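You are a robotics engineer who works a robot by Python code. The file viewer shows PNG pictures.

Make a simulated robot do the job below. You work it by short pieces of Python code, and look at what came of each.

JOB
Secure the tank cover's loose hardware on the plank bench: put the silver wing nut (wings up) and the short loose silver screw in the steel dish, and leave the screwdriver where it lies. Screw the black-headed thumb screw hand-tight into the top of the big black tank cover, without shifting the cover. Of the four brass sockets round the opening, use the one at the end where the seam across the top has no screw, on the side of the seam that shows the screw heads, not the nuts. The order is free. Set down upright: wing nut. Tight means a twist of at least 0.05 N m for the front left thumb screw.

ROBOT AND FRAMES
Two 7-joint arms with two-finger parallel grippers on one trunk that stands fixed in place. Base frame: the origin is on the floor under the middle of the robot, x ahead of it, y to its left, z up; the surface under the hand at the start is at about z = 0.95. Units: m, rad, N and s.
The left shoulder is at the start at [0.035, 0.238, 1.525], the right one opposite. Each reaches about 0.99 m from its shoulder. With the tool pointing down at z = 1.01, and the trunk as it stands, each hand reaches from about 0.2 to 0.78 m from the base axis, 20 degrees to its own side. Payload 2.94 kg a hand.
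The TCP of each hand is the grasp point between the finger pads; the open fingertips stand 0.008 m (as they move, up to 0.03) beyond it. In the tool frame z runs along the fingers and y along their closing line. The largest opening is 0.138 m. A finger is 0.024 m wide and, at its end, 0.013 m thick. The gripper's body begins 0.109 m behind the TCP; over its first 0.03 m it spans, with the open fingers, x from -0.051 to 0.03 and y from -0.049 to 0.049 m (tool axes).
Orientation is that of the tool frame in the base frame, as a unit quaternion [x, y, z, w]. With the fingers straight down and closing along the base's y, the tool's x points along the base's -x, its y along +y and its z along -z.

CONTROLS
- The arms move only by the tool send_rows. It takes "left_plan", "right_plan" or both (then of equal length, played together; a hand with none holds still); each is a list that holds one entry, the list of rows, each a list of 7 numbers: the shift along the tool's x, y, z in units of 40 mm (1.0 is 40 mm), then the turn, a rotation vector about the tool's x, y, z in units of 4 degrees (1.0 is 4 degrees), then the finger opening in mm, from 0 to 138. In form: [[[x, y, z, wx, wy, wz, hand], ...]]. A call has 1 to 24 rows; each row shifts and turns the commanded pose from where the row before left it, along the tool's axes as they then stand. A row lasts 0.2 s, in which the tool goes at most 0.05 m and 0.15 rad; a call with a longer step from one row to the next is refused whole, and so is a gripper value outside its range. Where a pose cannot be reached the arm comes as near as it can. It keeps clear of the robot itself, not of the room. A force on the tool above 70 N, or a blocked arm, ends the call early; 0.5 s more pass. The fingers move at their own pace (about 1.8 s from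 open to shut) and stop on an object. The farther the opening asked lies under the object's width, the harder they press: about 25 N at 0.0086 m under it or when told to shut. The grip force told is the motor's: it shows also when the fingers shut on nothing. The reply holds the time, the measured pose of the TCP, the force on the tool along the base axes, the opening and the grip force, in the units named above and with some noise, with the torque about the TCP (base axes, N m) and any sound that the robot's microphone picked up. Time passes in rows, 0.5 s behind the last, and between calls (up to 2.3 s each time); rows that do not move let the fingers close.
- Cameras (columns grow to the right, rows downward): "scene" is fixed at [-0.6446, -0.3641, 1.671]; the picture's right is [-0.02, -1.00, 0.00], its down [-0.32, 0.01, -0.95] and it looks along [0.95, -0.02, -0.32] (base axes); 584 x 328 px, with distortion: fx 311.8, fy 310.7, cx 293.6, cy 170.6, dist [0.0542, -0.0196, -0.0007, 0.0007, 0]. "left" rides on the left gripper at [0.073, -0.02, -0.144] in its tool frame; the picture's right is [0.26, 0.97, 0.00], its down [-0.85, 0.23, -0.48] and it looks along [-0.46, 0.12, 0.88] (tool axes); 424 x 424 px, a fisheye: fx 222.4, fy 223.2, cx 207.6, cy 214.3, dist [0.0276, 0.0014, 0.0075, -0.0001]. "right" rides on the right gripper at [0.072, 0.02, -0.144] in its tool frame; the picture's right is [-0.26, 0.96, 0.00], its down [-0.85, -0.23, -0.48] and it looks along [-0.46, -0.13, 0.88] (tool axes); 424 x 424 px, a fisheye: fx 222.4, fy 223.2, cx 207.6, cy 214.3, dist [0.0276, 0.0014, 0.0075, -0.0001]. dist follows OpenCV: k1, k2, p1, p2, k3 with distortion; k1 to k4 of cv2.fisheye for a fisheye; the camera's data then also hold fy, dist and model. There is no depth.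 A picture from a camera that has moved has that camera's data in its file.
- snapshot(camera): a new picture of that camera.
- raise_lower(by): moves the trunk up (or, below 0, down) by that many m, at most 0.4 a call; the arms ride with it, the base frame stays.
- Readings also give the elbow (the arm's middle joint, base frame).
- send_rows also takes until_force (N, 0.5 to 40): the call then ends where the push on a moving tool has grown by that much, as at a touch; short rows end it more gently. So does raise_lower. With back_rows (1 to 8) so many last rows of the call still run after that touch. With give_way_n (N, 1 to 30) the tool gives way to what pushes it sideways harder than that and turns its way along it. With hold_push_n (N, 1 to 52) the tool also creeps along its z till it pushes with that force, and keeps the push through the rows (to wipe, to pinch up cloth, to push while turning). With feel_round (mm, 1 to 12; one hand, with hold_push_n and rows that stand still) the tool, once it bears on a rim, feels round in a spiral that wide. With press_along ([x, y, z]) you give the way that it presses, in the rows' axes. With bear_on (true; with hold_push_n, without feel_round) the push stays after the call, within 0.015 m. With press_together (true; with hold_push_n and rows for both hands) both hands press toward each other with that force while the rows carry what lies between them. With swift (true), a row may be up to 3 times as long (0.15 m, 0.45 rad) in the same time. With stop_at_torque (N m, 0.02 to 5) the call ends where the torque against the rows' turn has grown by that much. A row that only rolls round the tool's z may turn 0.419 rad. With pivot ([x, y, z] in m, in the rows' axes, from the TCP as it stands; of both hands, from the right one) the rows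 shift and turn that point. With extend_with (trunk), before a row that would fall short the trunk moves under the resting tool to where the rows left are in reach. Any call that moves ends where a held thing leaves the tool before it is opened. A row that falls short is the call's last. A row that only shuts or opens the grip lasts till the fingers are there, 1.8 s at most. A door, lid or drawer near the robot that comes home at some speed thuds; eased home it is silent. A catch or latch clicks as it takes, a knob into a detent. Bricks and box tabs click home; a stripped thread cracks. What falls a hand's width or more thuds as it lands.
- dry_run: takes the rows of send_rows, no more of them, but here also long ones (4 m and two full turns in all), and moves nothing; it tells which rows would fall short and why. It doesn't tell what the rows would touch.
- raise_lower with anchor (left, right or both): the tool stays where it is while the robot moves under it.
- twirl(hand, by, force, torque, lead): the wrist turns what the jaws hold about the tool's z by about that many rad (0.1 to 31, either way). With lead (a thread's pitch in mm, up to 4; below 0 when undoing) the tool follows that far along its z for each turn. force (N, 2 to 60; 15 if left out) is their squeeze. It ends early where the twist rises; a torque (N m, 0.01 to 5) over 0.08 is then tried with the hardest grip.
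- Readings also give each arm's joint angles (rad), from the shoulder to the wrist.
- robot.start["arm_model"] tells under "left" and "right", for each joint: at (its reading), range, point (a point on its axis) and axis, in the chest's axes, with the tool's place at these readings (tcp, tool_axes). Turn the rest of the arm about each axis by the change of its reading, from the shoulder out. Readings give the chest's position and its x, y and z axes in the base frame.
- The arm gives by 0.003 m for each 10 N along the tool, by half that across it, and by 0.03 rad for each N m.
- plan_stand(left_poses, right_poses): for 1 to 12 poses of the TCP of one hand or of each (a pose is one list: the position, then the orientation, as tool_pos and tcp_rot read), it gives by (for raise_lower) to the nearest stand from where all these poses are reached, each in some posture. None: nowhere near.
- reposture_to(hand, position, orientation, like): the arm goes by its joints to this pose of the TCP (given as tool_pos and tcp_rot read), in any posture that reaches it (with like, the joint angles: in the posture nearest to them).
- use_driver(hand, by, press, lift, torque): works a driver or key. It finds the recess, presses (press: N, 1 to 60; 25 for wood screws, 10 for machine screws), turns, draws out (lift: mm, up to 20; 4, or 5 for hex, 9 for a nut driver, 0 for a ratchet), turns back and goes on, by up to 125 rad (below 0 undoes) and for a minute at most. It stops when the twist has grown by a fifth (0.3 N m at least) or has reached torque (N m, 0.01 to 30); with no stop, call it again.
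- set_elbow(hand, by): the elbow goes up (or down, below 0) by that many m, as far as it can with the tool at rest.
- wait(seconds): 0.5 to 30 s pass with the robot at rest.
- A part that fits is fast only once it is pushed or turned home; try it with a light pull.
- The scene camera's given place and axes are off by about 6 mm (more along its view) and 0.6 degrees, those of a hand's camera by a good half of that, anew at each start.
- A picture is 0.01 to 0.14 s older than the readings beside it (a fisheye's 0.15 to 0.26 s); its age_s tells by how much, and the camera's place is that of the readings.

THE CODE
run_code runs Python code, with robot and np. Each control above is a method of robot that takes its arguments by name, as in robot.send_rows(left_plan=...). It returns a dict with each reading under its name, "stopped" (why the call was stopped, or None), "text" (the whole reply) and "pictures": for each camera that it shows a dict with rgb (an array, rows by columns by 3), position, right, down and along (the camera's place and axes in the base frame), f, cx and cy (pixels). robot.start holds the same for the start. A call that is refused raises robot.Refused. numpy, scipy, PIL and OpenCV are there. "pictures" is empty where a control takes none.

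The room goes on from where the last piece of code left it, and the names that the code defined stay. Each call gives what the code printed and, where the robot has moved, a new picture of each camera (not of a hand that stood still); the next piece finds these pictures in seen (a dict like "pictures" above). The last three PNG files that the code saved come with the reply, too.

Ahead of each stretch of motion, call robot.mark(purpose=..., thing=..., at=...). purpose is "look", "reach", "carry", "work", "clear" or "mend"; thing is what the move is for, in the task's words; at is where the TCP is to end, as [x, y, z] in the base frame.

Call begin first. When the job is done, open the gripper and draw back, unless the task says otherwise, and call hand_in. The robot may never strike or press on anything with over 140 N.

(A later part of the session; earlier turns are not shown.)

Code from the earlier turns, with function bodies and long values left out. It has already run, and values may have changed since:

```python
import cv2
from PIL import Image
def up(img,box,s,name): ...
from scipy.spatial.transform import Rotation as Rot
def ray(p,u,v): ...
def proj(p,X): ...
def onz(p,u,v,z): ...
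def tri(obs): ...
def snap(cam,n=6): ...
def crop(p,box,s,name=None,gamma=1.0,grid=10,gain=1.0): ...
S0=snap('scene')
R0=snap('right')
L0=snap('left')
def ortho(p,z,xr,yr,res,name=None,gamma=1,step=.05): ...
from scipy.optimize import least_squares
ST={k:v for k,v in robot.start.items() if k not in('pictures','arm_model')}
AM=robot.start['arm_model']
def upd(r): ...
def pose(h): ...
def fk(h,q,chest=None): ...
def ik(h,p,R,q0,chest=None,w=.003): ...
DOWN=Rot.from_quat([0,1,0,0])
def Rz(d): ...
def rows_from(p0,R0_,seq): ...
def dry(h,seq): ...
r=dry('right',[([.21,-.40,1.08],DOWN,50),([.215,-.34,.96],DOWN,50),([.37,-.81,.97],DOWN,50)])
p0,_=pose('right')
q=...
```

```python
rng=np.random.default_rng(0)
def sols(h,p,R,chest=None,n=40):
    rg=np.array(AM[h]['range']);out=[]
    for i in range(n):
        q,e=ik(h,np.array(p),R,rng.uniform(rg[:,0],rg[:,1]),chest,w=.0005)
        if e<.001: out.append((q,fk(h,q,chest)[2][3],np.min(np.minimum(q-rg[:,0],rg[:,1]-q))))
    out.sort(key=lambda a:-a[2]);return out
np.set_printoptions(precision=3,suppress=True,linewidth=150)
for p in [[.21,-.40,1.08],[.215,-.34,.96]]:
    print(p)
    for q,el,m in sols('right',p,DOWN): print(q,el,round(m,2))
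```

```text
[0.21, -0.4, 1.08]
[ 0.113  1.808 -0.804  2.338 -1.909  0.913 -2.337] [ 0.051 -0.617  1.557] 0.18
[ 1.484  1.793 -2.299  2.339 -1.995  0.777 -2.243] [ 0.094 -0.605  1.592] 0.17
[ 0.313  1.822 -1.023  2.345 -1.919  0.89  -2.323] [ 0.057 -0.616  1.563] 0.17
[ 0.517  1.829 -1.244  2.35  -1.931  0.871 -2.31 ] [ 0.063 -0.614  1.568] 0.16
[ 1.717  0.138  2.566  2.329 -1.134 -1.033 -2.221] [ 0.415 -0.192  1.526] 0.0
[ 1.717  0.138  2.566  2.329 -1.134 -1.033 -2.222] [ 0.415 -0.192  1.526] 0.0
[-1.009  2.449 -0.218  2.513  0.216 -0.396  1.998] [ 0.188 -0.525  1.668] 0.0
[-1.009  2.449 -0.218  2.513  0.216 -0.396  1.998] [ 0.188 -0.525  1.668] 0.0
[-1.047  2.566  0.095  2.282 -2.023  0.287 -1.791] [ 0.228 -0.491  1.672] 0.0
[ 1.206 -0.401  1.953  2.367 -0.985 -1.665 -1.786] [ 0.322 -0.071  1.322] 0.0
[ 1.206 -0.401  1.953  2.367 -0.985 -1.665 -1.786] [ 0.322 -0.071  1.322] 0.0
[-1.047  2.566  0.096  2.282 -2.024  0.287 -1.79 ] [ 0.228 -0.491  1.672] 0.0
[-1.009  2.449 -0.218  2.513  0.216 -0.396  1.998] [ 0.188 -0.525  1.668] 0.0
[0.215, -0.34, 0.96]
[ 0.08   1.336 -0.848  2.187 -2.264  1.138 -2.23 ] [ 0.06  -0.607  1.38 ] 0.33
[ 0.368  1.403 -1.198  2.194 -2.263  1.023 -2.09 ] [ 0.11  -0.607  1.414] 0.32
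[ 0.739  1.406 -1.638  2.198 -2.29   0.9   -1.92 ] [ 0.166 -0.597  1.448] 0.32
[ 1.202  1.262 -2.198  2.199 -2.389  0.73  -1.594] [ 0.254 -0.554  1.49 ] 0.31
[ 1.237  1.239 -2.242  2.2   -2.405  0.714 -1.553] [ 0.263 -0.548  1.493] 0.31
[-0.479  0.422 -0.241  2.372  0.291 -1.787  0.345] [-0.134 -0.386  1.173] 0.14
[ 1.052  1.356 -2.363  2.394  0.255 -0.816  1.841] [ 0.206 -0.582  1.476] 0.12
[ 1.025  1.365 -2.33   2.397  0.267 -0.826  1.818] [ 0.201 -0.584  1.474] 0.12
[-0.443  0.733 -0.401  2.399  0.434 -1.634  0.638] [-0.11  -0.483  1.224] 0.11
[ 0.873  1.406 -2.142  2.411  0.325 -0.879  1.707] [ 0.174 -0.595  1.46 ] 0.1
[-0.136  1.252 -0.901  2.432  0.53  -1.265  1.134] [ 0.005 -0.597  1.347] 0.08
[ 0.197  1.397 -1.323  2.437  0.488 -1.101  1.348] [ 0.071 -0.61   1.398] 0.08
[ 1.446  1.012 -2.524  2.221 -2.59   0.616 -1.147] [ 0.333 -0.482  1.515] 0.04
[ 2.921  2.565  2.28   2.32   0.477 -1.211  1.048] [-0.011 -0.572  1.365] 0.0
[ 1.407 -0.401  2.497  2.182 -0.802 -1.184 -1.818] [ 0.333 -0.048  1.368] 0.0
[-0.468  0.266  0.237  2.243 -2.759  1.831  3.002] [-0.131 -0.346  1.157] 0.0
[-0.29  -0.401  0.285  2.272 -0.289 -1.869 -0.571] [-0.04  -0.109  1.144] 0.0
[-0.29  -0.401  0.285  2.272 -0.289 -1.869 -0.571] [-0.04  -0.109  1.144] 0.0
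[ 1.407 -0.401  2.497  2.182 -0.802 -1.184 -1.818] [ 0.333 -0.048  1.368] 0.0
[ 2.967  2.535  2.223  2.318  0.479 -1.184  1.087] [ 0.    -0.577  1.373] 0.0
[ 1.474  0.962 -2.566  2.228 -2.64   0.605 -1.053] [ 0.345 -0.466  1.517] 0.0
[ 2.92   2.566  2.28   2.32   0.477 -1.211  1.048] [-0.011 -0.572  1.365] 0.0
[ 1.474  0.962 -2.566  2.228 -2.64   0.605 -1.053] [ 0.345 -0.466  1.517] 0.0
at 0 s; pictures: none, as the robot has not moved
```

```python
def P7(p,R): return [float(a) for a in np.r_[p,R.as_quat()]]
for p in [[.365,-.79,.96],[.36,-.78,.96],[.38,-.815,.96],[.215,-.34,.955],[.215,-.34,1.03]]:
    print(p,robot.plan_stand(right_poses=[P7(p,DOWN)])['text'])
    s=sols('right',p,DOWN,n=25)
    for q,el,m in s[:5]: print('  ',q,el,round(m,2))
print('top')
for q,el,m in sols('right',[.558,-.27,1.55],DOWN,n=40)[:16]: print('  ',q,el,round(m,2))
def tilt_pose(head,beta):
    # tool z along heading, pitched down by beta; camera (tool x) up
    h=np.radians(head);b=np.radians(beta)
    z=np.array([np.cos(h)*np.cos(b),np.sin(h)*np.cos(b),-np.sin(b)]);x=np.array([np.cos(h)*np.sin(b),np.sin(h)*np.sin(b),np.cos(b)])
    return Rot.from_matrix(np.c_[x,np.cross(z,x),z])
for beta in [15,30,45,60]:
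    R=tilt_pose(-38,beta);p=np.array([.275,-.371,.937])-R.apply([0,0,.027])
    print(beta,p,robot.plan_stand(right_poses=[P7(p,R)])['text'],robot.plan_stand(right_poses=[P7(p,R*Rz(180))])['text'])
    for q,el,m in sols('right',p,R,n=25)[:6]: print('  ',q,el,round(m,2))
```

```text
[0.365, -0.79, 0.96] by: -0.4
   [ 0.682  1.358 -1.837  0.672 -0.516  0.853  2.201] [ 0.161 -0.595  1.424] 0.64
   [ 0.726  1.358 -1.943  0.688 -0.434  0.832  2.175] [ 0.166 -0.594  1.428] 0.62
   [ 0.6    1.353 -1.635  0.644 -0.67   0.894  2.243] [ 0.152 -0.596  1.414] 0.61
   [0.804 0.592 1.988 0.994 2.159 1.399 1.552] [ 0.28  -0.451  1.293] 0.58
   [ 0.439  1.315 -1.183  0.594 -1.015  0.993  2.309] [ 0.136 -0.595  1.392] 0.56
[0.36, -0.78, 0.96] by: -0.4
   [ 0.295  1.359 -0.83   1.109  1.638 -1.    -0.283] [ 0.107 -0.605  1.402] 1.01
   [ 0.131  1.206 -0.379  1.094  1.346 -1.198 -0.304] [ 0.084 -0.593  1.349] 0.81
   [ 0.112  1.155 -0.272  1.087  1.264 -1.253 -0.322] [ 0.082 -0.586  1.334] 0.75
   [ 0.786  1.421 -1.691  1.08   2.123 -0.752 -0.409] [ 0.169 -0.597  1.458] 0.74
   [ 0.79   1.42  -1.697  1.079  2.127 -0.751 -0.41 ] [ 0.17  -0.596  1.458] 0.74
[0.38, -0.815, 0.96] by: -0.4
   [ 0.339  0.992 -0.066  0.7    1.001 -1.352 -0.591] [ 0.154 -0.553  1.309] 0.65
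   [ 0.751  1.264 -1.589  0.701  2.213 -0.92  -0.616] [ 0.199 -0.575  1.411] 0.65
   [ 0.344  0.975 -0.018  0.692  0.953 -1.366 -0.605] [ 0.157 -0.55   1.305] 0.64
   [ 0.506  0.8    0.604  0.525  0.288 -1.437 -0.839] [ 0.209 -0.514  1.293] 0.49
   [ 0.77   0.824  1.653  0.231 -0.846 -1.255 -1.026] [ 0.249 -0.518  1.344] 0.2
[0.215, -0.34, 0.955] by: 0.0
   [-0.273  1.069 -0.368  2.17  -2.344  1.374 -2.517] [-0.031 -0.571  1.301] 0.34
   [-0.364  0.91  -0.204  2.175 -2.407  1.489 -2.663] [-0.069 -0.537  1.264] 0.34
   [ 0.524  1.405 -1.392  2.185 -2.278  0.964 -2.018] [ 0.135 -0.603  1.426] 0.33
   [-0.473  0.541 -0.304  2.37   0.347 -1.72   0.459] [-0.129 -0.425  1.19 ] 0.14
   [-0.315  1.053 -0.651  2.407  0.514 -1.414  0.932] [-0.051 -0.562  1.293] 0.11
[0.215, -0.34, 1.03] by: 0.0
   [-0.238  1.226 -0.302  2.323 -2.184  1.432 -2.404] [-0.01  -0.598  1.353] 0.19
   [-0.201  1.272 -0.359  2.323 -2.171  1.391 -2.369] [ 0.001 -0.604  1.366] 0.19
   [ 1.027  1.528 -1.835  2.347 -2.187  0.901 -1.903] [ 0.168 -0.598  1.516] 0.17
   [ 0.902  1.544 -1.691  2.348 -2.173  0.937 -1.946] [ 0.153 -0.604  1.506] 0.17
   [ 1.603 -0.281  2.566  2.326 -0.931 -1.176 -1.943] [ 0.366 -0.064  1.437] 0.0
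top
   [2.529 0.012 2.285 1.557 0.844 1.601 2.301] [ 0.262 -0.073  1.776] 0.28
   [2.544 0.03  2.315 1.553 0.821 1.582 2.318] [ 0.258 -0.077  1.782] 0.25
   [ 2.122  1.16  -1.787  1.235 -1.017  1.759 -2.693] [ 0.272 -0.451  1.726] 0.25
   [ 1.948  1.186 -1.33   1.595  2.069 -1.857  0.898] [ 0.281 -0.468  1.695] 0.15
   [ 2.436  1.064 -2.378  1.27  -0.692  1.55  -2.86 ] [ 0.238 -0.41   1.79 ] 0.14
   [ 2.236 -0.176  1.8    1.6    1.134  1.913  2.094] [ 0.316 -0.039  1.678] 0.09
   [ 2.218 -0.181  1.773  1.601  1.148  1.931  2.086] [ 0.319 -0.039  1.673] 0.08
   [ 2.146 -0.164  1.772  1.209 -1.787 -2.007 -0.667] [ 0.336 -0.051  1.655] 0.0
   [ 2.146 -0.164  1.771  1.209 -1.787 -2.007 -0.667] [ 0.336 -0.051  1.655] 0.0
   [ 1.778  1.116 -1.159  1.207 -1.334  2.007 -2.592] [ 0.312 -0.462  1.654] 0.0
   [ 1.746  1.139 -1.015  1.601  1.959 -2.007  0.972] [ 0.306 -0.471  1.65 ] 0.0
   [ 1.778  1.116 -1.159  1.207 -1.334  2.007 -2.592] [ 0.312 -0.462  1.654] 0.0
   [ 1.746  1.139 -1.015  1.601  1.959 -2.007  0.972] [ 0.306 -0.471  1.65 ] 0.0
   [ 1.746  1.139 -1.015  1.601  1.959 -2.007  0.972] [ 0.306 -0.471  1.65 ] 0.0
   [ 2.146 -0.164  1.771  1.209 -1.787 -2.007 -0.667] [ 0.336 -0.051  1.655] 0.0
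   [ 1.778  1.116 -1.159  1.207 -1.334  2.007 -2.592] [ 0.312 -0.462  1.654] 0.0
15 [ 0.254 -0.355  0.944] by: 0.0 by: 0.0
   [-0.649  0.364 -0.574  1.653 -1.632 -1.094 -0.962] [-0.198 -0.347  1.194] 0.5
   [-0.619  0.461 -0.636  2.051  1.752  1.2    1.783] [-0.187 -0.381  1.201] 0.46
   [-0.691  0.353 -0.535  2.049  1.689  1.06   1.762] [-0.211 -0.341  1.202] 0.46
   [-0.726  0.22  -0.406  1.653 -1.799 -0.915 -0.932] [-0.219 -0.294  1.197] 0.43
   [-0.757  0.147 -0.327  1.657 -1.891 -0.829 -0.901] [-0.226 -0.268  1.199] 0.39
   [ 0.135  0.789 -1.759  1.731 -0.8   -2.007 -0.632] [ 0.064 -0.492  1.205] 0.0
30 [ 0.257 -0.357  0.951] by: 0.0 by: 0.0
   [-0.47   0.689 -0.914  1.923 -1.064 -1.361 -1.138] [-0.133 -0.458  1.214] 0.59
   [-0.428  0.725 -0.972  1.927 -1.035 -1.41  -1.108] [-0.118 -0.47   1.216] 0.59
   [-0.62   0.516 -0.693  1.905 -1.179 -1.148 -1.255] [-0.187 -0.398  1.209] 0.53
   [-0.636  0.492 -0.668  1.903 -1.193 -1.121 -1.269] [-0.193 -0.39   1.208] 0.52
   [-0.293  0.816 -1.154  1.942 -0.947 -1.545 -1.012] [-0.072 -0.498  1.222] 0.46
   [-0.209  0.856 -1.264  1.951 -0.895 -1.617 -0.954] [-0.044 -0.51   1.225] 0.39
45 [ 0.26  -0.359  0.956] by: 0.0 by: 0.0
   [-0.707  0.326 -0.487  2.11  -0.803 -1.04  -1.785] [-0.215 -0.332  1.202] 0.4
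   [-0.69   0.371 -0.516  2.111 -0.798 -1.07  -1.741] [-0.211 -0.348  1.204] 0.4
   [-0.356  0.868 -1.     2.15  -0.66  -1.437 -1.213] [-0.086 -0.512  1.241] 0.36
   [-0.325  0.893 -1.041  2.153 -0.648 -1.458 -1.179] [-0.075 -0.519  1.245] 0.36
   [ 0.137  1.071 -1.607  2.195 -0.48  -1.661 -0.785] [ 0.062 -0.561  1.283] 0.32
   [ 0.626  1.019 -2.19   2.229 -0.278 -1.783 -0.388] [ 0.194 -0.539  1.318] 0.22
60 [ 0.264 -0.363  0.96 ] by: 0.0 by: 0.0
   [-0.567  0.511 -0.505  2.272 -0.345 -1.346 -1.879] [-0.166 -0.405  1.199] 0.24
   [-0.645 -0.166 -0.14   2.253 -0.416 -1.191 -2.61 ] [-0.167 -0.167  1.17 ] 0.24
   [-0.474  0.744 -0.67   2.286 -0.301 -1.389 -1.614] [-0.125 -0.479  1.227] 0.23
   [-0.307  0.975 -0.909  2.304 -0.249 -1.424 -1.322] [-0.06  -0.542  1.267] 0.21
   [-0.064  1.143 -1.216  2.323 -0.206 -1.442 -1.056] [ 0.013 -0.577  1.306] 0.19
   [ 1.197  0.908 -2.315  2.296 -2.862  1.403  2.844] [ 0.332 -0.471  1.428] 0.0
at 0 s; pictures: scene
```

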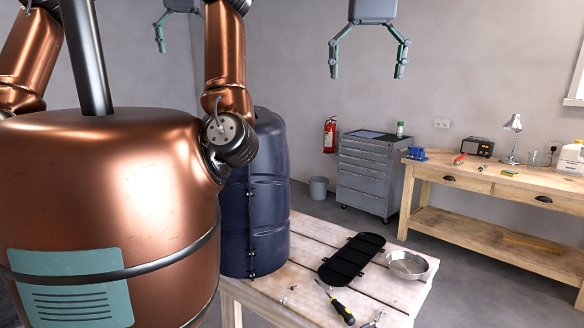

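```python
CA=np.array([.495,-.205]);CB=np.array([.79,-.152]);CR=.165
def dcover(P):
    P=np.atleast_2d(P);d=CB-CA;t=np.clip((P[:,:2]-CA)@d/(d@d),0,1)
    r=np.linalg.norm(P[:,:2]-CA-t[:,None]*d,axis=1)-CR;h=P[:,2]-1.51
    return np.where((r>0)&(h>0),np.hypot(r,h),np.maximum(r,h))
def links(h,q,chest=None):
    t,R,p=fk(h,q,chest);ch=[p[1],p[2],p[3],p[4],p[5],p[6],t]
    return np.concatenate([np.linspace(a,b,6) for a,b in zip(ch[:-1],ch[1:])])
def jpath(h,qa,qb,show=False):
    a=fk(h,qa)[0];b=fk(h,qb)[0];dev=0;cl=9;zl=9
    for s in np.linspace(0,1,21):
        q=qa+(qb-qa)*s;t,R,p=fk(h,q);u=np.clip((t-a)@(b-a)/((b-a)@(b-a)),0,1)
        dv=np.linalg.norm(t-a-u*(b-a));c=dcover(links(h,q)).min();dev=max(dev,dv);cl=min(cl,c);zl=min(zl,t[2])
        if show: print(round(s,2),t,'z',R.apply([0,0,1]),'el',p[3],'wr',p[5],round(dv,3),round(c,3))
    return round(dev,3),round(cl,3),round(zl,3)
q0=np.array(ST['right_joint angles'])
for p in [[.2,-.47,1.04],[.2,-.55,1.08],[.2,-.65,1.15],[.25,-.75,1.2]]:
    print(p)
    for q,el,m in sols('right',p,DOWN,n=40):
        if m>.02: print('  ',q,el,round(m,2),jpath('right',q0,q))
```

```text
.679  0.37 ] [-0.154 -0.513  1.282] 0.06 (np.float64(0.433), np.float64(0.019), np.float64(1.04))
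   [-0.755  1.33  -0.016  2.456  0.902 -1.222  0.685] [-0.103 -0.601  1.433] 0.06 (np.float64(0.446), np.float64(0.045), np.float64(1.04))
   [ 1.212  1.889 -2.405  2.459  0.621 -0.656  1.157] [ 0.047 -0.611  1.587] 0.05 (np.float64(0.649), np.float64(-0.116), np.float64(1.04))
   [ 1.531  1.823 -2.519  2.14  -1.922  0.578 -2.494] [ 0.078 -0.607  1.592] 0.05 (np.float64(0.603), np.float64(-0.141), np.float64(1.04))
   [ 0.862  1.896 -2.033  2.472  0.65  -0.667  1.145] [ 0.043 -0.612  1.584] 0.04 (np.float64(0.623), np.float64(-0.121), np.float64(1.04))
   [ 1.226 -0.139  2.396  2.479  2.36   1.549  0.852] [ 0.361 -0.153  1.327] 0.03 (np.float64(0.237), np.float64(-0.065), np.float64(1.04))
   [-1.127  2.265 -0.186  2.346  0.301 -0.343  1.728] [ 0.14  -0.568  1.633] 0.02 (np.float64(0.466), np.float64(-0.069), np.float64(1.04))
   [ 1.564  0.325  2.545  2.143 -1.162 -1.019 -2.287] [ 0.417 -0.277  1.489] 0.02 (np.float64(0.272), np.float64(-0.035), np.float64(1.04))
[0.2, -0.55, 1.08]
   [-0.527  2.222 -0.701  2.348  0.898 -0.264  1.043] [ 0.086 -0.566  1.676] 0.16 (np.float64(0.498), np.float64(-0.058), np.float64(1.08))
   [1.382 0.233 2.369 2.381 2.083 1.387 0.669] [ 0.407 -0.268  1.415] 0.13 (np.float64(0.188), np.float64(-0.062), np.float64(1.08))
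   [ 1.193  2.098 -2.199  2.39   1.083 -0.679  0.638] [-0.021 -0.597  1.615] 0.12 (np.float64(0.622), np.float64(-0.031), np.float64(1.08))
   [ 0.998  2.083 -2.022  2.395  1.082 -0.641  0.665] [-0.011 -0.597  1.623] 0.12 (np.float64(0.607), np.float64(-0.039), np.float64(1.08))
   [ 0.933  2.079 -1.962  2.396  1.082 -0.629  0.673] [-0.008 -0.596  1.625] 0.12 (np.float64(0.601), np.float64(-0.042), np.float64(1.08))
   [ 0.852  2.076 -1.887  2.398  1.083 -0.615  0.683] [-0.004 -0.596  1.628] 0.12 (np.float64(0.596), np.float64(-0.044), np.float64(1.08))
   [ 0.401  2.075 -1.465  2.398  1.083 -0.54   0.738] [ 0.015 -0.592  1.641] 0.12 (np.float64(0.564), np.float64(-0.05), np.float64(1.08))
   [ 0.817  2.075 -1.854  2.398  1.083 -0.609  0.687] [-0.003 -0.596  1.629] 0.12 (np.float64(0.593), np.float64(-0.045), np.float64(1.08))
   [ 0.805  2.075 -1.843  2.398  1.083 -0.607  0.689] [-0.002 -0.595  1.629] 0.11 (np.float64(0.592), np.float64(-0.045), np.float64(1.08))
   [ 0.788  2.074 -1.828  2.398  1.083 -0.604  0.691] [-0.001 -0.595  1.63 ] 0.11 (np.float64(0.591), np.float64(-0.045), np.float64(1.08))
   [ 0.801 -0.03   1.616  2.083 -0.839 -1.965 -1.742] [ 0.297 -0.235  1.224] 0.04 (np.float64(0.365), np.float64(-0.072), np.float64(1.08))
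[0.2, -0.65, 1.15]
   [ 0.666  2.191 -1.646  1.839 -1.032  0.681  2.656] [-0.021 -0.576  1.665] 0.35 (np.float64(0.495), np.float64(-0.03), np.float64(1.15))
   [ 1.172  2.249 -1.929  2.199  1.6   -0.835  0.097] [-0.065 -0.578  1.638] 0.31 (np.float64(0.615), np.float64(0.078), np.float64(1.15))
   [ 1.032  2.235 -1.821  2.201  1.631 -0.786  0.094] [-0.054 -0.577  1.65 ] 0.31 (np.float64(0.602), np.float64(0.062), np.float64(1.15))
   [ 0.617  2.222 -1.488  2.202  1.73  -0.656  0.075] [-0.021 -0.57   1.678] 0.31 (np.float64(0.566), np.float64(0.036), np.float64(1.15))
   [ 0.932  2.228 -1.742  2.202  1.654 -0.753  0.091] [-0.046 -0.575  1.657] 0.31 (np.float64(0.593), np.float64(0.053), np.float64(1.15))
   [ 0.682  2.221 -1.54   2.202  1.713 -0.676  0.079] [-0.027 -0.571  1.674] 0.31 (np.float64(0.572), np.float64(0.038), np.float64(1.15))
   [2.479 1.351 2.258 2.069 0.616 0.233 1.263] [ 0.152 -0.525  1.737] 0.31 (np.float64(0.086), np.float64(0.259), np.float64(1.15))
   [1.648 0.651 2.264 2.183 1.682 1.119 0.654] [ 0.387 -0.385  1.561] 0.3 (np.float64(0.122), np.float64(0.068), np.float64(1.15))
   [ 0.037  2.272 -1.024  2.183  1.937 -0.473 -0.016] [ 0.034 -0.552  1.709] 0.29 (np.float64(0.528), np.float64(0.052), np.float64(1.15))
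   [-0.861  1.169  0.674  2.153  1.338 -1.54   0.078] [-0.152 -0.581  1.425] 0.29 (np.float64(0.376), np.float64(0.061), np.float64(1.15))
   [2.448 1.329 2.277 2.087 0.731 0.236 1.165] [ 0.161 -0.52   1.737] 0.29 (np.float64(0.084), np.float64(0.259), np.float64(1.15))
   [-0.099  2.298 -0.921  2.172  2.019 -0.426 -0.066] [ 0.051 -0.546  1.716] 0.27 (np.float64(0.522), np.float64(0.063), np.float64(1.15))
   [-0.898  1.198  0.677  2.152  1.355 -1.499  0.086] [-0.151 -0.584  1.438] 0.25 (np.float64(0.374), np.float64(0.062), np.float64(1.15))
   [ 2.737  1.496  2.14   1.902 -0.208  0.315  1.998] [ 0.09  -0.55   1.726] 0.23 (np.float64(0.133), np.float64(0.259), np.float64(1.15))
   [-0.32   2.336 -1.033  1.944 -0.241  0.376  2.067] [ 0.075 -0.541  1.717] 0.23 (np.float64(0.467), np.float64(-0.011), np.float64(1.15))
   [ 2.758  1.505  2.132  1.892 -0.253  0.325  2.038] [ 0.086 -0.552  1.725] 0.21 (np.float64(0.136), np.float64(0.259), np.float64(1.15))
   [2.282 1.205 2.359 2.142 1.169 0.324 0.817] [ 0.214 -0.496  1.731] 0.21 (np.float64(0.087), np.float64(0.252), np.float64(1.15))
   [-0.41   2.374 -0.994  1.976 -0.059  0.344  1.912] [ 0.091 -0.533  1.722] 0.19 (np.float64(0.464), np.float64(-0.008), np.float64(1.15))
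   [-0.431  2.399 -0.682  2.118  2.4   -0.321 -0.347] [ 0.106 -0.524  1.728] 0.17 (np.float64(0.51), np.float64(0.106), np.float64(1.15))
   [ 2.683  1.451  2.425  2.107  2.161 -0.268 -0.195] [ 0.112 -0.539  1.736] 0.14 (np.float64(0.219), np.float64(0.259), np.float64(1.15))
   [-0.516  2.426 -0.948  2.024  0.206  0.315  1.683] [ 0.113 -0.522  1.726] 0.14 (np.float64(0.462), np.float64(-0.006), np.float64(1.15))
   [ 0.927  0.321  1.661  1.838 -1.019 -1.96  -1.878] [ 0.335 -0.351  1.291] 0.05 (np.float64(0.367), np.float64(-0.033), np.float64(1.15))
[0.25, -0.75, 1.2]
   [ 1.427  0.704  2.023  1.401 -1.58  -1.45  -1.829] [ 0.37  -0.427  1.498] 0.54 (np.float64(0.357), np.float64(0.071), np.float64(1.2))
   [ 1.474  0.727  2.069  1.401 -1.64  -1.395 -1.827] [ 0.369 -0.429  1.515] 0.5 (np.float64(0.351), np.float64(0.081), np.float64(1.2))
   [ 0.338  2.116 -1.292  1.469 -0.741  0.888  2.37 ] [ 0.016 -0.585  1.657] 0.45 (np.float64(0.464), np.float64(0.048), np.float64(1.2))
   [ 0.104  2.142 -1.134  1.479 -0.634  0.844  2.314] [ 0.029 -0.579  1.667] 0.42 (np.float64(0.454), np.float64(0.06), np.float64(1.2))
   [-0.737  1.386  0.664  1.766  1.497 -1.549 -0.122] [-0.081 -0.612  1.467] 0.42 (np.float64(0.417), np.float64(0.089), np.float64(1.2))
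   [-0.681  1.348  0.659  1.768  1.46  -1.6   -0.127] [-0.08 -0.61  1.45] 0.41 (np.float64(0.419), np.float64(0.089), np.float64(1.2))
   [-0.064  2.197 -0.787  1.748  2.297 -0.781 -0.408] [ 0.049 -0.566  1.688] 0.37 (np.float64(0.537), np.float64(0.18), np.float64(1.2))
   [1.782 0.88  2.2   1.791 1.309 1.048 0.981] [ 0.339 -0.444  1.622] 0.37 (np.float64(0.075), np.float64(0.157), np.float64(1.2))
   [1.227 0.593 1.892 1.81  1.775 1.696 0.962] [ 0.367 -0.413  1.42 ] 0.31 (np.float64(0.122), np.float64(0.029), np.float64(1.2))
   [1.951 1.009 2.263 1.77  1.109 0.862 1.07 ] [ 0.298 -0.467  1.671] 0.3 (np.float64(0.06), np.float64(0.203), np.float64(1.2))
   [2.447 1.409 2.315 1.597 0.166 0.616 1.727] [ 0.145 -0.539  1.721] 0.25 (np.float64(0.077), np.float64(0.259), np.float64(1.2))
   [-0.459  2.313 -0.56   1.68   2.612 -0.694 -0.617] [ 0.1   -0.544  1.705] 0.25 (np.float64(0.522), np.float64(0.172), np.float64(1.2))
   [2.395 1.372 2.316 1.621 0.274 0.613 1.644] [ 0.16  -0.532  1.722] 0.25 (np.float64(0.07), np.float64(0.259), np.float64(1.2))
   [-0.941  1.552  0.637  1.349 -1.409  1.349  2.631] [-0.062 -0.615  1.528] 0.21 (np.float64(0.279), np.float64(0.099), np.float64(1.2))
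   [ 1.116  0.595  1.717  1.422 -1.199 -1.799 -1.769] [ 0.352 -0.425  1.39 ] 0.21 (np.float64(0.395), np.float64(0.027), np.float64(1.2))
   [ 1.037  0.58   1.639  1.431 -1.099 -1.88  -1.733] [ 0.341 -0.427  1.365] 0.13 (np.float64(0.403), np.float64(0.018), np.float64(1.2))
   [-0.331  1.08   0.696  1.77   1.164 -1.963 -0.222] [-0.045 -0.586  1.336] 0.04 (np.float64(0.432), np.float64(0.066), np.float64(1.2))
at 0 s; pictures: none, as the robot has not moved
```

```python
def fkv(h,Q,chest=None):
    Q=np.atleast_2d(Q);n=len(Q);m=AM[h];R=np.tile(np.eye(3),(n,1,1));t=np.zeros((n,3));pts=[]
    for i in range(7):
        a=np.array(m['axis'][i]);a=a/np.linalg.norm(a);p=np.array(m['point'][i]);pts.append(R@p+t)
        K=np.array([[0,-a[2],a[1]],[a[2],0,-a[0]],[-a[1],a[0],0]]);th=(Q[:,i]-m['at'][i])[:,None,None]
        Ri=np.eye(3)+np.sin(th)*K+(1-np.cos(th))*K@K
        t=t+np.einsum('nij,nj->ni',R,p-Ri@p);R=R@Ri
    C=np.array(ST['chest axes']).T;c=np.array(ST['chest position']) if chest is None else np.array(chest)
    return (R@np.array(m['tcp'])+t)@C.T+c, C@R@np.array(m['tool_axes']).T, np.stack(pts,1)@C.T+c
def seg(qa,qb):
    T,R,p=fkv('right',np.linspace(qa,qb,13));a,b=T[0],T[-1]
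    u=np.clip((T-a)@(b-a)/((b-a)@(b-a)+1e-9),0,1);dev=np.linalg.norm(T-a-u[:,None]*(b-a),axis=1).max()
    L=np.concatenate([p[:,3],p[:,4],(p[:,4]+p[:,5])/2,p[:,5],(p[:,5]+T)/2,T]);cl=dcover(L).min()
    body=np.linalg.norm(L[:,:2]*[1,.8],axis=1).min()
    ln=np.linalg.norm(np.diff(T,axis=0),axis=1).sum();ro=np.linalg.norm(np.diff(R,axis=0),axis=(1,2)).sum()/1.414
    return dev,cl,body,T[:,2].min()-min(a[2],b[2]),ln,ro
from scipy.optimize import minimize
RL=Rz(-25)*DOWN
for pe in [[.2,-.39,1.0],[.2,-.42,1.02]]:
  for qi in [[-.5,.9,-.4,2.4,.6,-1.4,.9],[-.2,1.3,-.8,2.4,.6,-1.1,1.2],[-.55,.6,-.2,2.4,.5,-1.7,.7]]:
    qe,e=ik('right',np.array(pe),RL,np.array(qi));print(pe,qe,round(e,4),fk('right',qe)[2][3])
qe,e=ik('right',np.array([.2,-.40,1.0]),RL,np.array([-.5,.8,-.3,2.4,.6,-1.5,.9]));print(qe,e)
def cost(v):
    c=0
    for a,b in [(q0,v),(v,qe)]:
        dev,cl,body,sink,ln,ro=seg(a,b)
        c+=ln+.1*ro+30*(max(0,dev-.16)+max(0,.15-cl)+max(0,.27-body)+max(0,-.005-sink))+.02*np.linalg.norm(a-b)
    return c
rg=np.array(AM['right']['range']);res=[]
for i in range(12):
    s=minimize(cost,np.clip((q0+qe)/2+rng.normal(0,.6,7),rg[:,0]+.15,rg[:,1]-.15),method='Nelder-Mead',bounds=np.c_[rg[:,0]+.15,rg[:,1]-.15],options=dict(maxfev=1500,adaptive=True))
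    res.append((s.fun,s.x))
res.sort(key=lambda a:a[0])
for f,v in res[:5]: print(round(f,2),v,fk('right',v)[0],fk('right',v)[1].apply([0,0,1]),np.array(seg(q0,v)),np.array(seg(v,qe)))
```

```text
[0.2, -0.39, 1.0] [-0.547  0.931 -0.25   2.487  0.612 -1.553  1.095] 0.0 [-0.124 -0.535  1.289]
[0.2, -0.39, 1.0] [-0.339  1.436 -0.669  2.503  0.634 -1.151  1.502] 0.0 [-0.021 -0.616  1.421]
[0.2, -0.39, 1.0] [-0.542  0.588 -0.102  2.47   0.493 -1.782  0.815] 0.0 [-0.149 -0.442  1.212]
[0.2, -0.42, 1.02] [-0.602  0.983 -0.117  2.496  0.718 -1.534  1.048] 0.0 [-0.132 -0.547  1.314]
[0.2, -0.42, 1.02] [-0.384  1.613 -0.629  2.507  0.703 -0.994  1.517] 0.0 [-0.006 -0.624  1.486]
[0.2, -0.42, 1.02] [-0.555  0.629  0.014  2.483  0.598 -1.801  0.781] 0.0 [-0.15  -0.457  1.224]
[-0.564  0.846 -0.176  2.472  0.609 -1.605  1.   ] 8.070307347198767e-06
2.67 [ 1.046  1.261  2.161  0.822  0.669 -1.705 -1.59 ] [ 0.367 -0.967  1.58 ] [ 0.796 -0.119  0.593] [0.16  0.168 0.283 0.    0.779 4.754] [0.148 0.187 0.358 0.    0.996 2.353]
2.75 [ 0.156  1.536  1.83   0.249  1.223 -1.089  2.852] [ 0.252 -1.107  1.52 ] [ 0.861 -0.485  0.149] [0.113 0.15  0.283 0.    0.778 3.438] [0.16  0.189 0.358 0.    0.982 4.828]
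3.02 [ 1.169  1.216  1.782  0.222  0.694 -0.028  2.471] [ 0.51  -1.11   1.488] [ 0.395 -0.915  0.079] [0.16  0.174 0.283 0.    0.8   2.441] [0.16  0.175 0.358 0.    1.322 5.073]
3.14 [1.485 0.949 1.764 0.552 0.573 0.045 0.819] [ 0.592 -1.036  1.579] [ 0.323 -0.938  0.124] [0.16  0.153 0.283 0.    0.772 2.55 ] [0.168 0.151 0.358 0.    1.355 3.918]
3.52 [ 1.22   1.285  1.873  0.194  0.001 -0.006  0.145] [ 0.442 -1.14   1.517] [ 0.351 -0.932  0.091] [0.16  0.19  0.283 0.    0.788 3.412] [0.178 0.184 0.358 0.    1.416 3.001]
at 0 s; pictures: none, as the robot has not moved
```

```python
ch0=list(ST['chest position'])
ST['chest position']=[ch0[0],ch0[1],ch0[2]+.06]
for p in [[.365,-.79,.96],[.385,-.82,.96],[.385,-.82,1.03]]:
    for yaw in [-25]:
        q,e=ik('right',np.array(p),Rz(yaw)*DOWN,np.array([.2,1.2,-.5,.9,1.4,-1.1,0]));print(p,q,round(e,4))
qe,e=ik('right',np.array([.2,-.40,1.01]),RL,np.array([-.5,.8,-.3,2.4,.6,-1.5,.9]));print(qe,e)
def cost(v):
    c=0
    for a,b in [(q0,v),(v,qe)]:
        dev,cl,body,sink,ln,ro=seg(a,b)
        c+=ln+.3*ro+30*(max(0,dev-.175)+max(0,.15-cl)+max(0,.27-body)+max(0,-.005-sink))+.02*np.linalg.norm(a-b)
    return c
res2=[]
for i in range(14):
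    v=res[i][1] if i<4 else np.clip((q0+qe)/2+rng.normal(0,.7,7),rg[:,0]+.15,rg[:,1]-.15)
    for k in range(2):
        s=minimize(cost,v,method='Nelder-Mead',bounds=np.c_[rg[:,0]+.15,rg[:,1]-.15],options=dict(maxfev=1500,adaptive=True));v=s.x
    res2.append((s.fun,s.x))
res2.sort(key=lambda a:a[0])
for f,v in res2[:7]: print(round(f,2),v,fk('right',v)[0],fk('right',v)[1].apply([0,0,1]),np.array(seg(q0,v)),np.array(seg(v,qe)))
jpath('right',q0,res2[0][1],True);jpath('right',res2[0][1],qe,True)
ST['chest position']=ch0
```

```text
[0.365, -0.79, 0.96] [ 0.306  1.08  -0.541  0.763  1.385 -1.102 -0.037] 0.0
[0.385, -0.82, 0.96] [ 0.545  0.996 -0.759  0.36   1.554 -1.062 -0.269] 0.0127
[0.385, -0.82, 1.03] [ 0.397  1.15  -0.528  0.716  1.409 -1.217 -0.09 ] 0.0001
[-0.548  0.802 -0.259  2.345  0.527 -1.506  0.962] 4.449209716122267e-06
3.51 [-1.002  1.721  0.012  1.694  0.6    1.857  0.009] [ 0.293 -0.514  1.482] [0.336 0.831 0.443] [0.128 0.15  0.283 0.    0.77  3.824] [ 0.155  0.15   0.354 -0.005  0.625  2.691]
3.51 [-1.     1.721  0.011  1.693  0.597  1.855  0.016] [ 0.293 -0.514  1.482] [0.336 0.833 0.441] [0.129 0.15  0.283 0.    0.772 3.83 ] [ 0.155  0.15   0.354 -0.005  0.624  2.686]
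3.72 [ 0.59   1.127  2.008  0.847  1.102 -1.305 -0.058] [ 0.295 -1.054  1.552] [ 0.755 -0.432  0.494] [0.124 0.15  0.283 0.    0.728 3.711] [0.175 0.189 0.354 0.    0.953 2.602]
3.72 [ 0.756  1.091  2.089  1.015  1.003 -1.558  0.043] [ 0.304 -1.     1.57 ] [ 0.767 -0.304  0.565] [0.136 0.15  0.283 0.    0.722 3.72 ] [0.175 0.189 0.354 0.    0.933 2.689]
3.77 [ 0.074  1.359  1.8    0.598  1.3   -1.2   -0.154] [ 0.214 -1.093  1.575] [ 0.875 -0.454  0.166] [0.117 0.155 0.283 0.    0.745 4.116] [0.175 0.189 0.354 0.    0.983 2.187]
3.91 [ 1.15   0.934  1.666  0.665  1.322 -0.523  0.2  ] [ 0.578 -1.023  1.642] [ 0.477 -0.72   0.504] [0.17  0.151 0.283 0.    0.786 2.945] [0.175 0.16  0.354 0.    1.105 3.33 ]
4.04 [ 1.346  0.855  1.703  0.186 -0.381  0.95   0.034] [ 0.564 -0.951  1.632] [-0.053 -0.873  0.485] [0.164 0.15  0.283 0.    0.715 3.333] [0.175 0.161 0.354 0.    1.286 2.977]
0.0 [ 0.138 -0.545  1.721] z [ 0.001 -0.002 -1.   ] el [ 0.228 -0.208  1.906] wr [ 0.138 -0.545  1.978] 0.0 0.29
0.05 [ 0.12  -0.562  1.703] z [-0.143  0.019 -0.99 ] el [ 0.279 -0.244  1.871] wr [ 0.156 -0.566  1.957] 0.031 0.268
0.1 [ 0.097 -0.574  1.692] z [-0.284  0.044 -0.958] el [ 0.319 -0.282  1.827] wr [ 0.17  -0.585  1.938] 0.058 0.243
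0.15 [ 0.073 -0.581  1.689] z [-0.42   0.073 -0.904] el [ 0.348 -0.32   1.778] wr [ 0.181 -0.599  1.921] 0.081 0.217
0.2 [ 0.05  -0.583  1.694] z [-0.547  0.108 -0.83 ] el [ 0.365 -0.359  1.726] wr [ 0.19  -0.611  1.907] 0.1 0.189
0.25 [ 0.031 -0.581  1.706] z [-0.662  0.148 -0.735] el [ 0.369 -0.398  1.672] wr [ 0.201 -0.619  1.895] 0.115 0.163
0.3 [ 0.018 -0.575  1.724] z [-0.759  0.193 -0.621] el [ 0.361 -0.435  1.621] wr [ 0.213 -0.624  1.884] 0.124 0.146
0.35 [ 0.013 -0.565  1.746] z [-0.836  0.244 -0.492] el [ 0.342 -0.47   1.574] wr [ 0.228 -0.628  1.872] 0.129 0.151
0.4 [ 0.018 -0.553  1.769] z [-0.888  0.299 -0.349] el [ 0.314 -0.502  1.533] wr [ 0.247 -0.63   1.858] 0.129 0.177
0.45 [ 0.033 -0.54   1.79 ] z [-0.912  0.358 -0.198] el [ 0.277 -0.531  1.5  ] wr [ 0.268 -0.632  1.841] 0.126 0.211
0.5 [ 0.057 -0.527  1.807] z [-0.907  0.42  -0.044] el [ 0.236 -0.555  1.476] wr [ 0.29  -0.635  1.819] 0.12 0.244
0.55 [ 0.09  -0.514  1.818] z [-0.869  0.482  0.107] el [ 0.192 -0.576  1.461] wr [ 0.313 -0.638  1.79 ] 0.112 0.272
0.6 [ 0.128 -0.503  1.819] z [-0.801  0.544  0.249] el [ 0.147 -0.593  1.456] wr [ 0.334 -0.643  1.754] 0.106 0.295
0.65 [ 0.169 -0.495  1.809] z [-0.704  0.603  0.376] el [ 0.103 -0.605  1.459] wr [ 0.35  -0.65   1.712] 0.106 0.306
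0.7 [ 0.21  -0.489  1.788] z [-0.58   0.658  0.48 ] el [ 0.064 -0.614  1.471] wr [ 0.36  -0.658  1.665] 0.113 0.312
0.75 [ 0.249 -0.487  1.755] z [-0.437  0.707  0.557] el [ 0.03  -0.62   1.489] wr [ 0.361 -0.668  1.612] 0.124 0.307
0.8 [ 0.28  -0.488  1.712] z [-0.278  0.749  0.602] el [ 0.003 -0.622  1.512] wr [ 0.352 -0.68   1.558] 0.124 0.274
0.85 [ 0.303 -0.491  1.661] z [-0.114  0.782  0.613] el [-0.016 -0.623  1.538] wr [ 0.332 -0.692  1.503] 0.112 0.235
0.9 [ 0.313 -0.497  1.603] z [0.049 0.807 0.589] el [-0.027 -0.621  1.565] wr [ 0.3   -0.705  1.452] 0.087 0.202
0.95 [ 0.31  -0.505  1.543] z [0.201 0.823 0.531] el [-0.031 -0.619  1.591] wr [ 0.258 -0.717  1.406] 0.049 0.19
1.0 [ 0.293 -0.514  1.482] z [0.336 0.831 0.443] el [-0.027 -0.616  1.613] wr [ 0.207 -0.728  1.368] 0.0 0.204
0.0 [ 0.293 -0.514  1.482] z [0.336 0.831 0.443] el [-0.027 -0.616  1.613] wr [ 0.207 -0.728  1.368] 0.0 0.204
0.05 [ 0.313 -0.508  1.451] z [0.447 0.815 0.367] el [-0.04  -0.617  1.602] wr [ 0.198 -0.718  1.356] 0.025 0.189
0.1 [ 0.33  -0.505  1.418] z [0.549 0.785 0.286] el [-0.052 -0.616  1.59 ] wr [ 0.189 -0.707  1.344] 0.049 0.177
0.15 [ 0.346 -0.504  1.384] z [0.638 0.744 0.199] el [-0.064 -0.615  1.578] wr [ 0.182 -0.695  1.333] 0.072 0.169
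0.2 [ 0.36  -0.504  1.349] z [0.712 0.694 0.107] el [-0.075 -0.614  1.565] wr [ 0.177 -0.682  1.321] 0.093 0.163
0.25 [ 0.37  -0.504  1.313] z [0.771 0.637 0.012] el [-0.085 -0.611  1.551] wr [ 0.172 -0.668  1.31 ] 0.111 0.159
0.3 [ 0.377 -0.505  1.278] z [ 0.813  0.576 -0.087] el [-0.094 -0.609  1.536] wr [ 0.169 -0.653  1.3  ] 0.127 0.157
0.35 [ 0.381 -0.505  1.243] z [ 0.837  0.514 -0.186] el [-0.103 -0.605  1.522] wr [ 0.166 -0.637  1.29 ] 0.139 0.156
0.4 [ 0.382 -0.504  1.208] z [ 0.845  0.453 -0.285] el [-0.111 -0.601  1.506] wr [ 0.165 -0.62   1.282] 0.148 0.155
0.45 [ 0.379 -0.502  1.175] z [ 0.835  0.394 -0.383] el [-0.118 -0.596  1.491] wr [ 0.165 -0.603  1.274] 0.154 0.154
0.5 [ 0.373 -0.499  1.144] z [ 0.81   0.338 -0.479] el [-0.124 -0.591  1.475] wr [ 0.165 -0.586  1.267] 0.155 0.153
0.55 [ 0.364 -0.494  1.115] z [ 0.77   0.287 -0.569] el [-0.129 -0.584  1.459] wr [ 0.167 -0.567  1.261] 0.153 0.152
0.6 [ 0.353 -0.487  1.089] z [ 0.717  0.241 -0.654] el [-0.134 -0.578  1.443] wr [ 0.169 -0.549  1.257] 0.147 0.151
0.65 [ 0.339 -0.479  1.065] z [ 0.651  0.2   -0.732] el [-0.137 -0.57   1.427] wr [ 0.171 -0.53   1.254] 0.138 0.15
0.7 [ 0.323 -0.469  1.046] z [ 0.575  0.164 -0.802] el [-0.14  -0.562  1.41 ] wr [ 0.175 -0.511  1.252] 0.125 0.15
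0.75 [ 0.305 -0.458  1.03 ] z [ 0.49   0.132 -0.862] el [-0.142 -0.554  1.394] wr [ 0.179 -0.492  1.251] 0.11 0.152
0.8 [ 0.285 -0.447  1.017] z [ 0.399  0.103 -0.911] el [-0.143 -0.544  1.378] wr [ 0.183 -0.473  1.252] 0.091 0.155
0.85 [ 0.265 -0.435  1.009] z [ 0.302  0.077 -0.95 ] el [-0.143 -0.535  1.362] wr [ 0.187 -0.454  1.253] 0.071 0.16
0.9 [ 0.243 -0.423  1.005] z [ 0.202  0.051 -0.978] el [-0.142 -0.524  1.347] wr [ 0.191 -0.436  1.257] 0.048 0.168
0.95 [ 0.222 -0.411  1.006] z [ 0.101  0.026 -0.995] el [-0.14  -0.513  1.332] wr [ 0.196 -0.418  1.261] 0.025 0.177
1.0 [ 0.2  -0.4   1.01] z [-0.  0. -1.] el [-0.138 -0.502  1.317] wr [ 0.2   -0.4    1.267] 0.0 0.189
at 0 s; pictures: none, as the robot has not moved
```

```python
ST['chest position']=[ch0[0],ch0[1],ch0[2]+.04]
pe=np.array([.205,-.395,1.01])
qe,e=ik('right',pe,RL,np.array([-.5,.8,-.3,2.4,.6,-1.5,.9]));print(qe,e)
HP=np.array([[0,.085,.01],[0,-.085,.01],[0,.105,-.06],[0,-.105,-.06],[.1,.02,-.15]])
def hcl(qa,qb):
    T,R,p=fkv('right',np.linspace(qa,qb,15));X=(T[:,None]+np.einsum('nij,kj->nki',R,HP)).reshape(-1,3)
    return dcover(X).min(),X[:,2].min()
def cost(v):
    c=0
    for a,b in [(q0,v),(v,qe)]:
        dev,cl,body,sink,ln,ro=seg(a,b);hc,hz=hcl(a,b)
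        c+=ln+.3*ro+30*(max(0,dev-.16)+max(0,.145-cl)+max(0,.27-body)+max(0,-.005-sink)+max(0,.09-hc)+max(0,.992-hz))+.02*np.linalg.norm(a-b)
    return c
v=res2[0][1]
for k in range(4):
    s=minimize(cost,v,method='Nelder-Mead',bounds=np.c_[rg[:,0]+.15,rg[:,1]-.15],options=dict(maxfev=1500,adaptive=True));v=s.x
qv=v
print(s.fun,v,np.array(seg(q0,v)),np.array(seg(v,qe)),hcl(q0,v),hcl(v,qe))
jpath('right',q0,v,True);jpath('right',v,qe,True)
pv,Rv,_=fk('right',qv);print(pv,Rv.as_matrix())
ST['chest position']=ch0
```

```text
[-0.535  0.814 -0.243  2.396  0.552 -1.56   0.987] 4.6172052275311625e-06
3.8255860664897945 [-1.002  1.834  0.076  1.683  0.62   1.736 -0.901] [0.159 0.155 0.283 0.    0.895 3.459] [ 0.16   0.145  0.354 -0.006  0.623  3.251] (np.float64(0.09000358495515734), np.float64(1.3503421097519137)) (np.float64(0.0900002624438164), np.float64(0.988562859402265))
0.0 [ 0.138 -0.545  1.701] z [ 0.001 -0.002 -1.   ] el [ 0.228 -0.208  1.886] wr [ 0.138 -0.545  1.958] 0.0 0.279
0.05 [ 0.118 -0.564  1.681] z [-0.145  0.019 -0.989] el [ 0.279 -0.246  1.851] wr [ 0.156 -0.569  1.936] 0.034 0.257
0.1 [ 0.093 -0.578  1.669] z [-0.289  0.045 -0.956] el [ 0.319 -0.286  1.808] wr [ 0.168 -0.59   1.915] 0.064 0.23
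0.15 [ 0.066 -0.587  1.665] z [-0.427  0.077 -0.901] el [ 0.346 -0.326  1.759] wr [ 0.176 -0.606  1.897] 0.091 0.202
0.2 [ 0.039 -0.59   1.671] z [-0.555  0.114 -0.824] el [ 0.362 -0.367  1.707] wr [ 0.182 -0.619  1.882] 0.113 0.176
0.25 [ 0.016 -0.588  1.685] z [-0.67   0.158 -0.725] el [ 0.364 -0.407  1.654] wr [ 0.188 -0.628  1.871] 0.131 0.153
0.3 [-0.001 -0.581  1.706] z [-0.766  0.208 -0.608] el [ 0.354 -0.446  1.605] wr [ 0.196 -0.634  1.862] 0.143 0.143
0.35 [-0.008 -0.57   1.732] z [-0.84   0.265 -0.474] el [ 0.333 -0.481  1.559] wr [ 0.208 -0.638  1.853] 0.152 0.157
0.4 [-0.005 -0.556  1.76 ] z [-0.887  0.326 -0.329] el [ 0.303 -0.514  1.521] wr [ 0.223 -0.64   1.844] 0.155 0.188
0.45 [ 0.009 -0.54   1.787] z [-0.903  0.391 -0.176] el [ 0.266 -0.542  1.491] wr [ 0.241 -0.64   1.833] 0.155 0.222
0.5 [ 0.035 -0.523  1.811] z [-0.888  0.459 -0.023] el [ 0.224 -0.566  1.471] wr [ 0.263 -0.641  1.817] 0.152 0.253
0.55 [ 0.071 -0.507  1.827] z [-0.841  0.527  0.124] el [ 0.18  -0.586  1.46 ] wr [ 0.287 -0.642  1.795] 0.148 0.278
0.6 [ 0.114 -0.492  1.833] z [-0.762  0.594  0.259] el [ 0.137 -0.601  1.459] wr [ 0.31  -0.645  1.767] 0.144 0.297
0.65 [ 0.163 -0.48   1.828] z [-0.655  0.657  0.373] el [ 0.097 -0.612  1.466] wr [ 0.331 -0.649  1.732] 0.144 0.306
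0.7 [ 0.213 -0.472  1.809] z [-0.524  0.715  0.462] el [ 0.062 -0.619  1.481] wr [ 0.348 -0.655  1.69 ] 0.15 0.31
0.75 [ 0.261 -0.467  1.777] z [-0.376  0.766  0.521] el [ 0.033 -0.623  1.502] wr [ 0.358 -0.663  1.643] 0.159 0.312
0.8 [ 0.303 -0.465  1.731] z [-0.219  0.809  0.545] el [ 0.012 -0.624  1.526] wr [ 0.359 -0.673  1.591] 0.156 0.269
0.85 [ 0.335 -0.468  1.675] z [-0.061  0.843  0.535] el [-0.    -0.623  1.552] wr [ 0.351 -0.684  1.538] 0.138 0.218
0.9 [ 0.355 -0.473  1.61 ] z [0.088 0.867 0.49 ] el [-0.004 -0.62   1.577] wr [ 0.332 -0.696  1.484] 0.106 0.17
0.95 [ 0.359 -0.481  1.54 ] z [0.221 0.883 0.414] el [-0.    -0.617  1.599] wr [ 0.302 -0.708  1.434] 0.059 0.145
1.0 [ 0.347 -0.49   1.469] z [0.33  0.891 0.312] el [ 0.01  -0.613  1.617] wr [ 0.263 -0.719  1.389] 0.0 0.156
0.0 [ 0.347 -0.49   1.469] z [0.33  0.891 0.312] el [ 0.01  -0.613  1.617] wr [ 0.263 -0.719  1.389] 0.0 0.156
0.05 [ 0.363 -0.49   1.437] z [0.444 0.863 0.24 ] el [-0.005 -0.615  1.606] wr [ 0.249 -0.712  1.376] 0.025 0.149
0.1 [ 0.378 -0.492  1.405] z [0.546 0.822 0.163] el [-0.02  -0.617  1.594] wr [ 0.237 -0.704  1.363] 0.049 0.146
0.15 [ 0.39  -0.496  1.371] z [0.634 0.769 0.083] el [-0.034 -0.617  1.581] wr [ 0.227 -0.694  1.35 ] 0.073 0.145
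0.2 [ 0.399 -0.501  1.337] z [ 0.707  0.707 -0.001] el [-0.047 -0.617  1.568] wr [ 0.217 -0.682  1.337] 0.094 0.146
0.25 [ 0.405 -0.505  1.302] z [ 0.764  0.64  -0.088] el [-0.059 -0.616  1.553] wr [ 0.209 -0.67   1.325] 0.113 0.149
0.3 [ 0.409 -0.51   1.267] z [ 0.803  0.569 -0.177] el [-0.071 -0.615  1.538] wr [ 0.202 -0.656  1.313] 0.129 0.152
0.35 [ 0.409 -0.512  1.233] z [ 0.824  0.499 -0.268] el [-0.082 -0.612  1.522] wr [ 0.197 -0.641  1.302] 0.143 0.154
0.4 [ 0.405 -0.514  1.199] z [ 0.828  0.431 -0.358] el [-0.092 -0.609  1.506] wr [ 0.193 -0.625  1.291] 0.152 0.157
0.45 [ 0.399 -0.513  1.167] z [ 0.816  0.367 -0.447] el [-0.1   -0.605  1.489] wr [ 0.189 -0.608  1.282] 0.158 0.158
0.5 [ 0.39  -0.51   1.137] z [ 0.788  0.308 -0.533] el [-0.108 -0.599  1.472] wr [ 0.187 -0.59   1.274] 0.16 0.158
0.55 [ 0.378 -0.505  1.109] z [ 0.746  0.256 -0.615] el [-0.115 -0.594  1.455] wr [ 0.187 -0.571  1.267] 0.158 0.157
0.6 [ 0.364 -0.498  1.083] z [ 0.691  0.209 -0.692] el [-0.121 -0.587  1.437] wr [ 0.186 -0.552  1.261] 0.152 0.156
0.65 [ 0.348 -0.489  1.061] z [ 0.625  0.17  -0.762] el [-0.126 -0.58   1.419] wr [ 0.187 -0.532  1.256] 0.142 0.155
0.7 [ 0.33  -0.478  1.042] z [ 0.55   0.136 -0.824] el [-0.13  -0.571  1.401] wr [ 0.189 -0.513  1.253] 0.129 0.154
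0.75 [ 0.311 -0.465  1.026] z [ 0.467  0.107 -0.878] el [-0.133 -0.562  1.383] wr [ 0.191 -0.493  1.252] 0.113 0.154
0.8 [ 0.291 -0.451  1.015] z [ 0.378  0.083 -0.922] el [-0.135 -0.552  1.366] wr [ 0.193 -0.473  1.252] 0.094 0.155
0.85 [ 0.269 -0.437  1.008] z [ 0.286  0.061 -0.956] el [-0.136 -0.542  1.348] wr [ 0.196 -0.453  1.253] 0.073 0.158
0.9 [ 0.248 -0.422  1.004] z [ 0.191  0.041 -0.981] el [-0.135 -0.531  1.331] wr [ 0.199 -0.433  1.257] 0.05 0.164
0.95 [ 0.226 -0.408  1.005] z [ 0.095  0.021 -0.995] el [-0.134 -0.519  1.314] wr [ 0.202 -0.414  1.261] 0.025 0.172
1.0 [ 0.205 -0.395  1.01 ] z [ 0.  0. -1.] el [-0.132 -0.506  1.298] wr [ 0.205 -0.395  1.267] 0.0 0.182
[ 0.347 -0.49   1.469] [[ 0.938  0.103  0.33 ]
 [-0.346  0.295  0.891]
 [-0.005 -0.95   0.312]]
at 0 s; pictures: none, as the robot has not moved
```

```python
def show(r,h='right'):
    upd(r);print('stopped:',r['stopped'],'| t',r.get('time_s'))
    for k in ['tool_pos','tcp_rot','force','moment','finger_gap','gripper_force','joint angles','elbow']:
        print(' ',k,r.get(h+'_'+k))
    print('  chest',r.get('chest position'))
    for k in r:
        if not k.startswith(('left_','right_')) and k not in('stopped','text','time_s','pictures','chest position','chest axes','trunk travel left (down, up)'): print(' ',k,':',r[k])
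robot.mark(purpose='reach',thing='silver wing nut',at=[float(a) for a in pe])
r=robot.raise_lower(by=.04);show(r)
pv,Rv,_=fk('right',qv)
r=robot.reposture_to(hand='right',position=pv.tolist(),orientation=Rv.as_quat().tolist(),like=qv.tolist());show(r)
qn=np.array(ST['right_joint angles']);print(seg(qn,qe),hcl(qn,qe))
R1=snap('right');S1=snap('scene');L1=snap('left')
u=proj(R1,[.327,-.233,1.27]);print(u)
crop(R1,(u[0]-60,u[1]-60,u[0]+60,u[1]+60),8,'a.png',gamma=.7)
crop(S1,(200,90,310,290),5,'b.png',gamma=.7)
crop(L1,(50,45,215,315),4,'c.png',gamma=.55,grid=20);
```

```text
stopped: None | t 1.3
  tool_pos [0.1397, -0.5451, 1.7003]
  tcp_rot [0.0, 1.0, 0.0, 0.0]
  force [0.7, -0.9, -0.2]
  moment [-0.02, 0.03, 0.01]
  finger_gap 0.1381
  gripper_force 0.0
  joint angles [2.119, 0.565, 0.906, 1.887, 0.648, 2.005, 0.637]
  elbow [0.3313, -0.2944, 1.789]
  chest [0.0015, -0.0005, 1.5302]
Traceback (most recent call last):
  File "code12", line 11, in <module>
    r=robot.reposture_to(hand='right',position=pv.tolist(),orientation=Rv.as_quat().tolist(),like=qv.tolist());show(r)
Refused: it found no way there; nothing moved
at 1 s; pictures: scene, right, left
```

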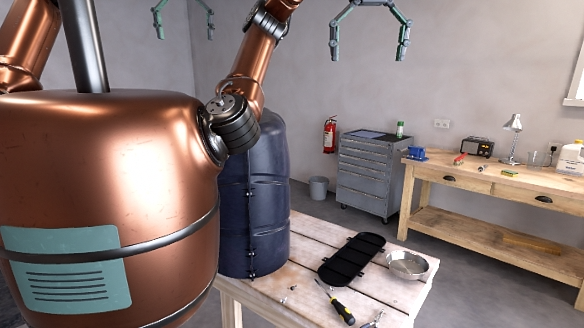

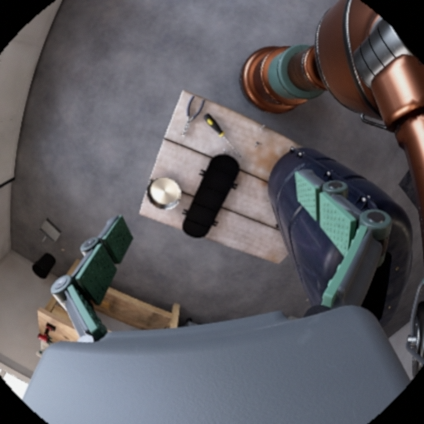

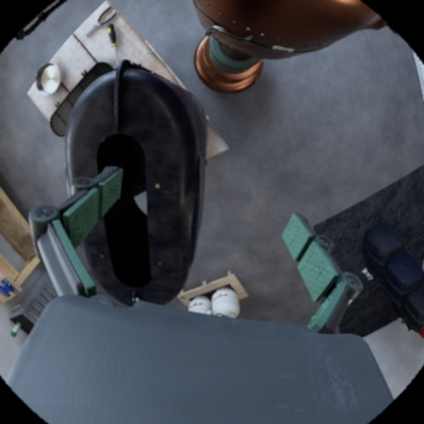

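```python
q1=np.array(ST['right_joint angles']);print(np.array(seg(q1,qv)),hcl(q1,qv),fk('right',q1)[0])
print(ST['left_joint angles'],ST['left_elbow'],ST['left_tool_pos'])
R1=snap('right',10);S1=snap('scene',10);L1=snap('left',10)
crop(L1,(105,270,165,315),16,'a.png',gamma=.6,grid=5)
crop(S1,(215,100,300,215),9,'b.png',gamma=.7)
crop(R1,(280,135,420,330),5,'c.png',gamma=.6,grid=20);
```

```text
[0.141 0.153 0.399 0.    0.732 3.51 ] (np.float64(0.0955321791363358), np.float64(1.3526783550998915)) [ 0.14  -0.545  1.702]
[2.402, 0.592, -1.241, 1.162, 2.363, -2.009, 1.34] [0.2762, 0.2309, 1.8545] [0.4304, -0.045, 1.7648]
at 1 s; pictures: a.png, b.png, c.png
```

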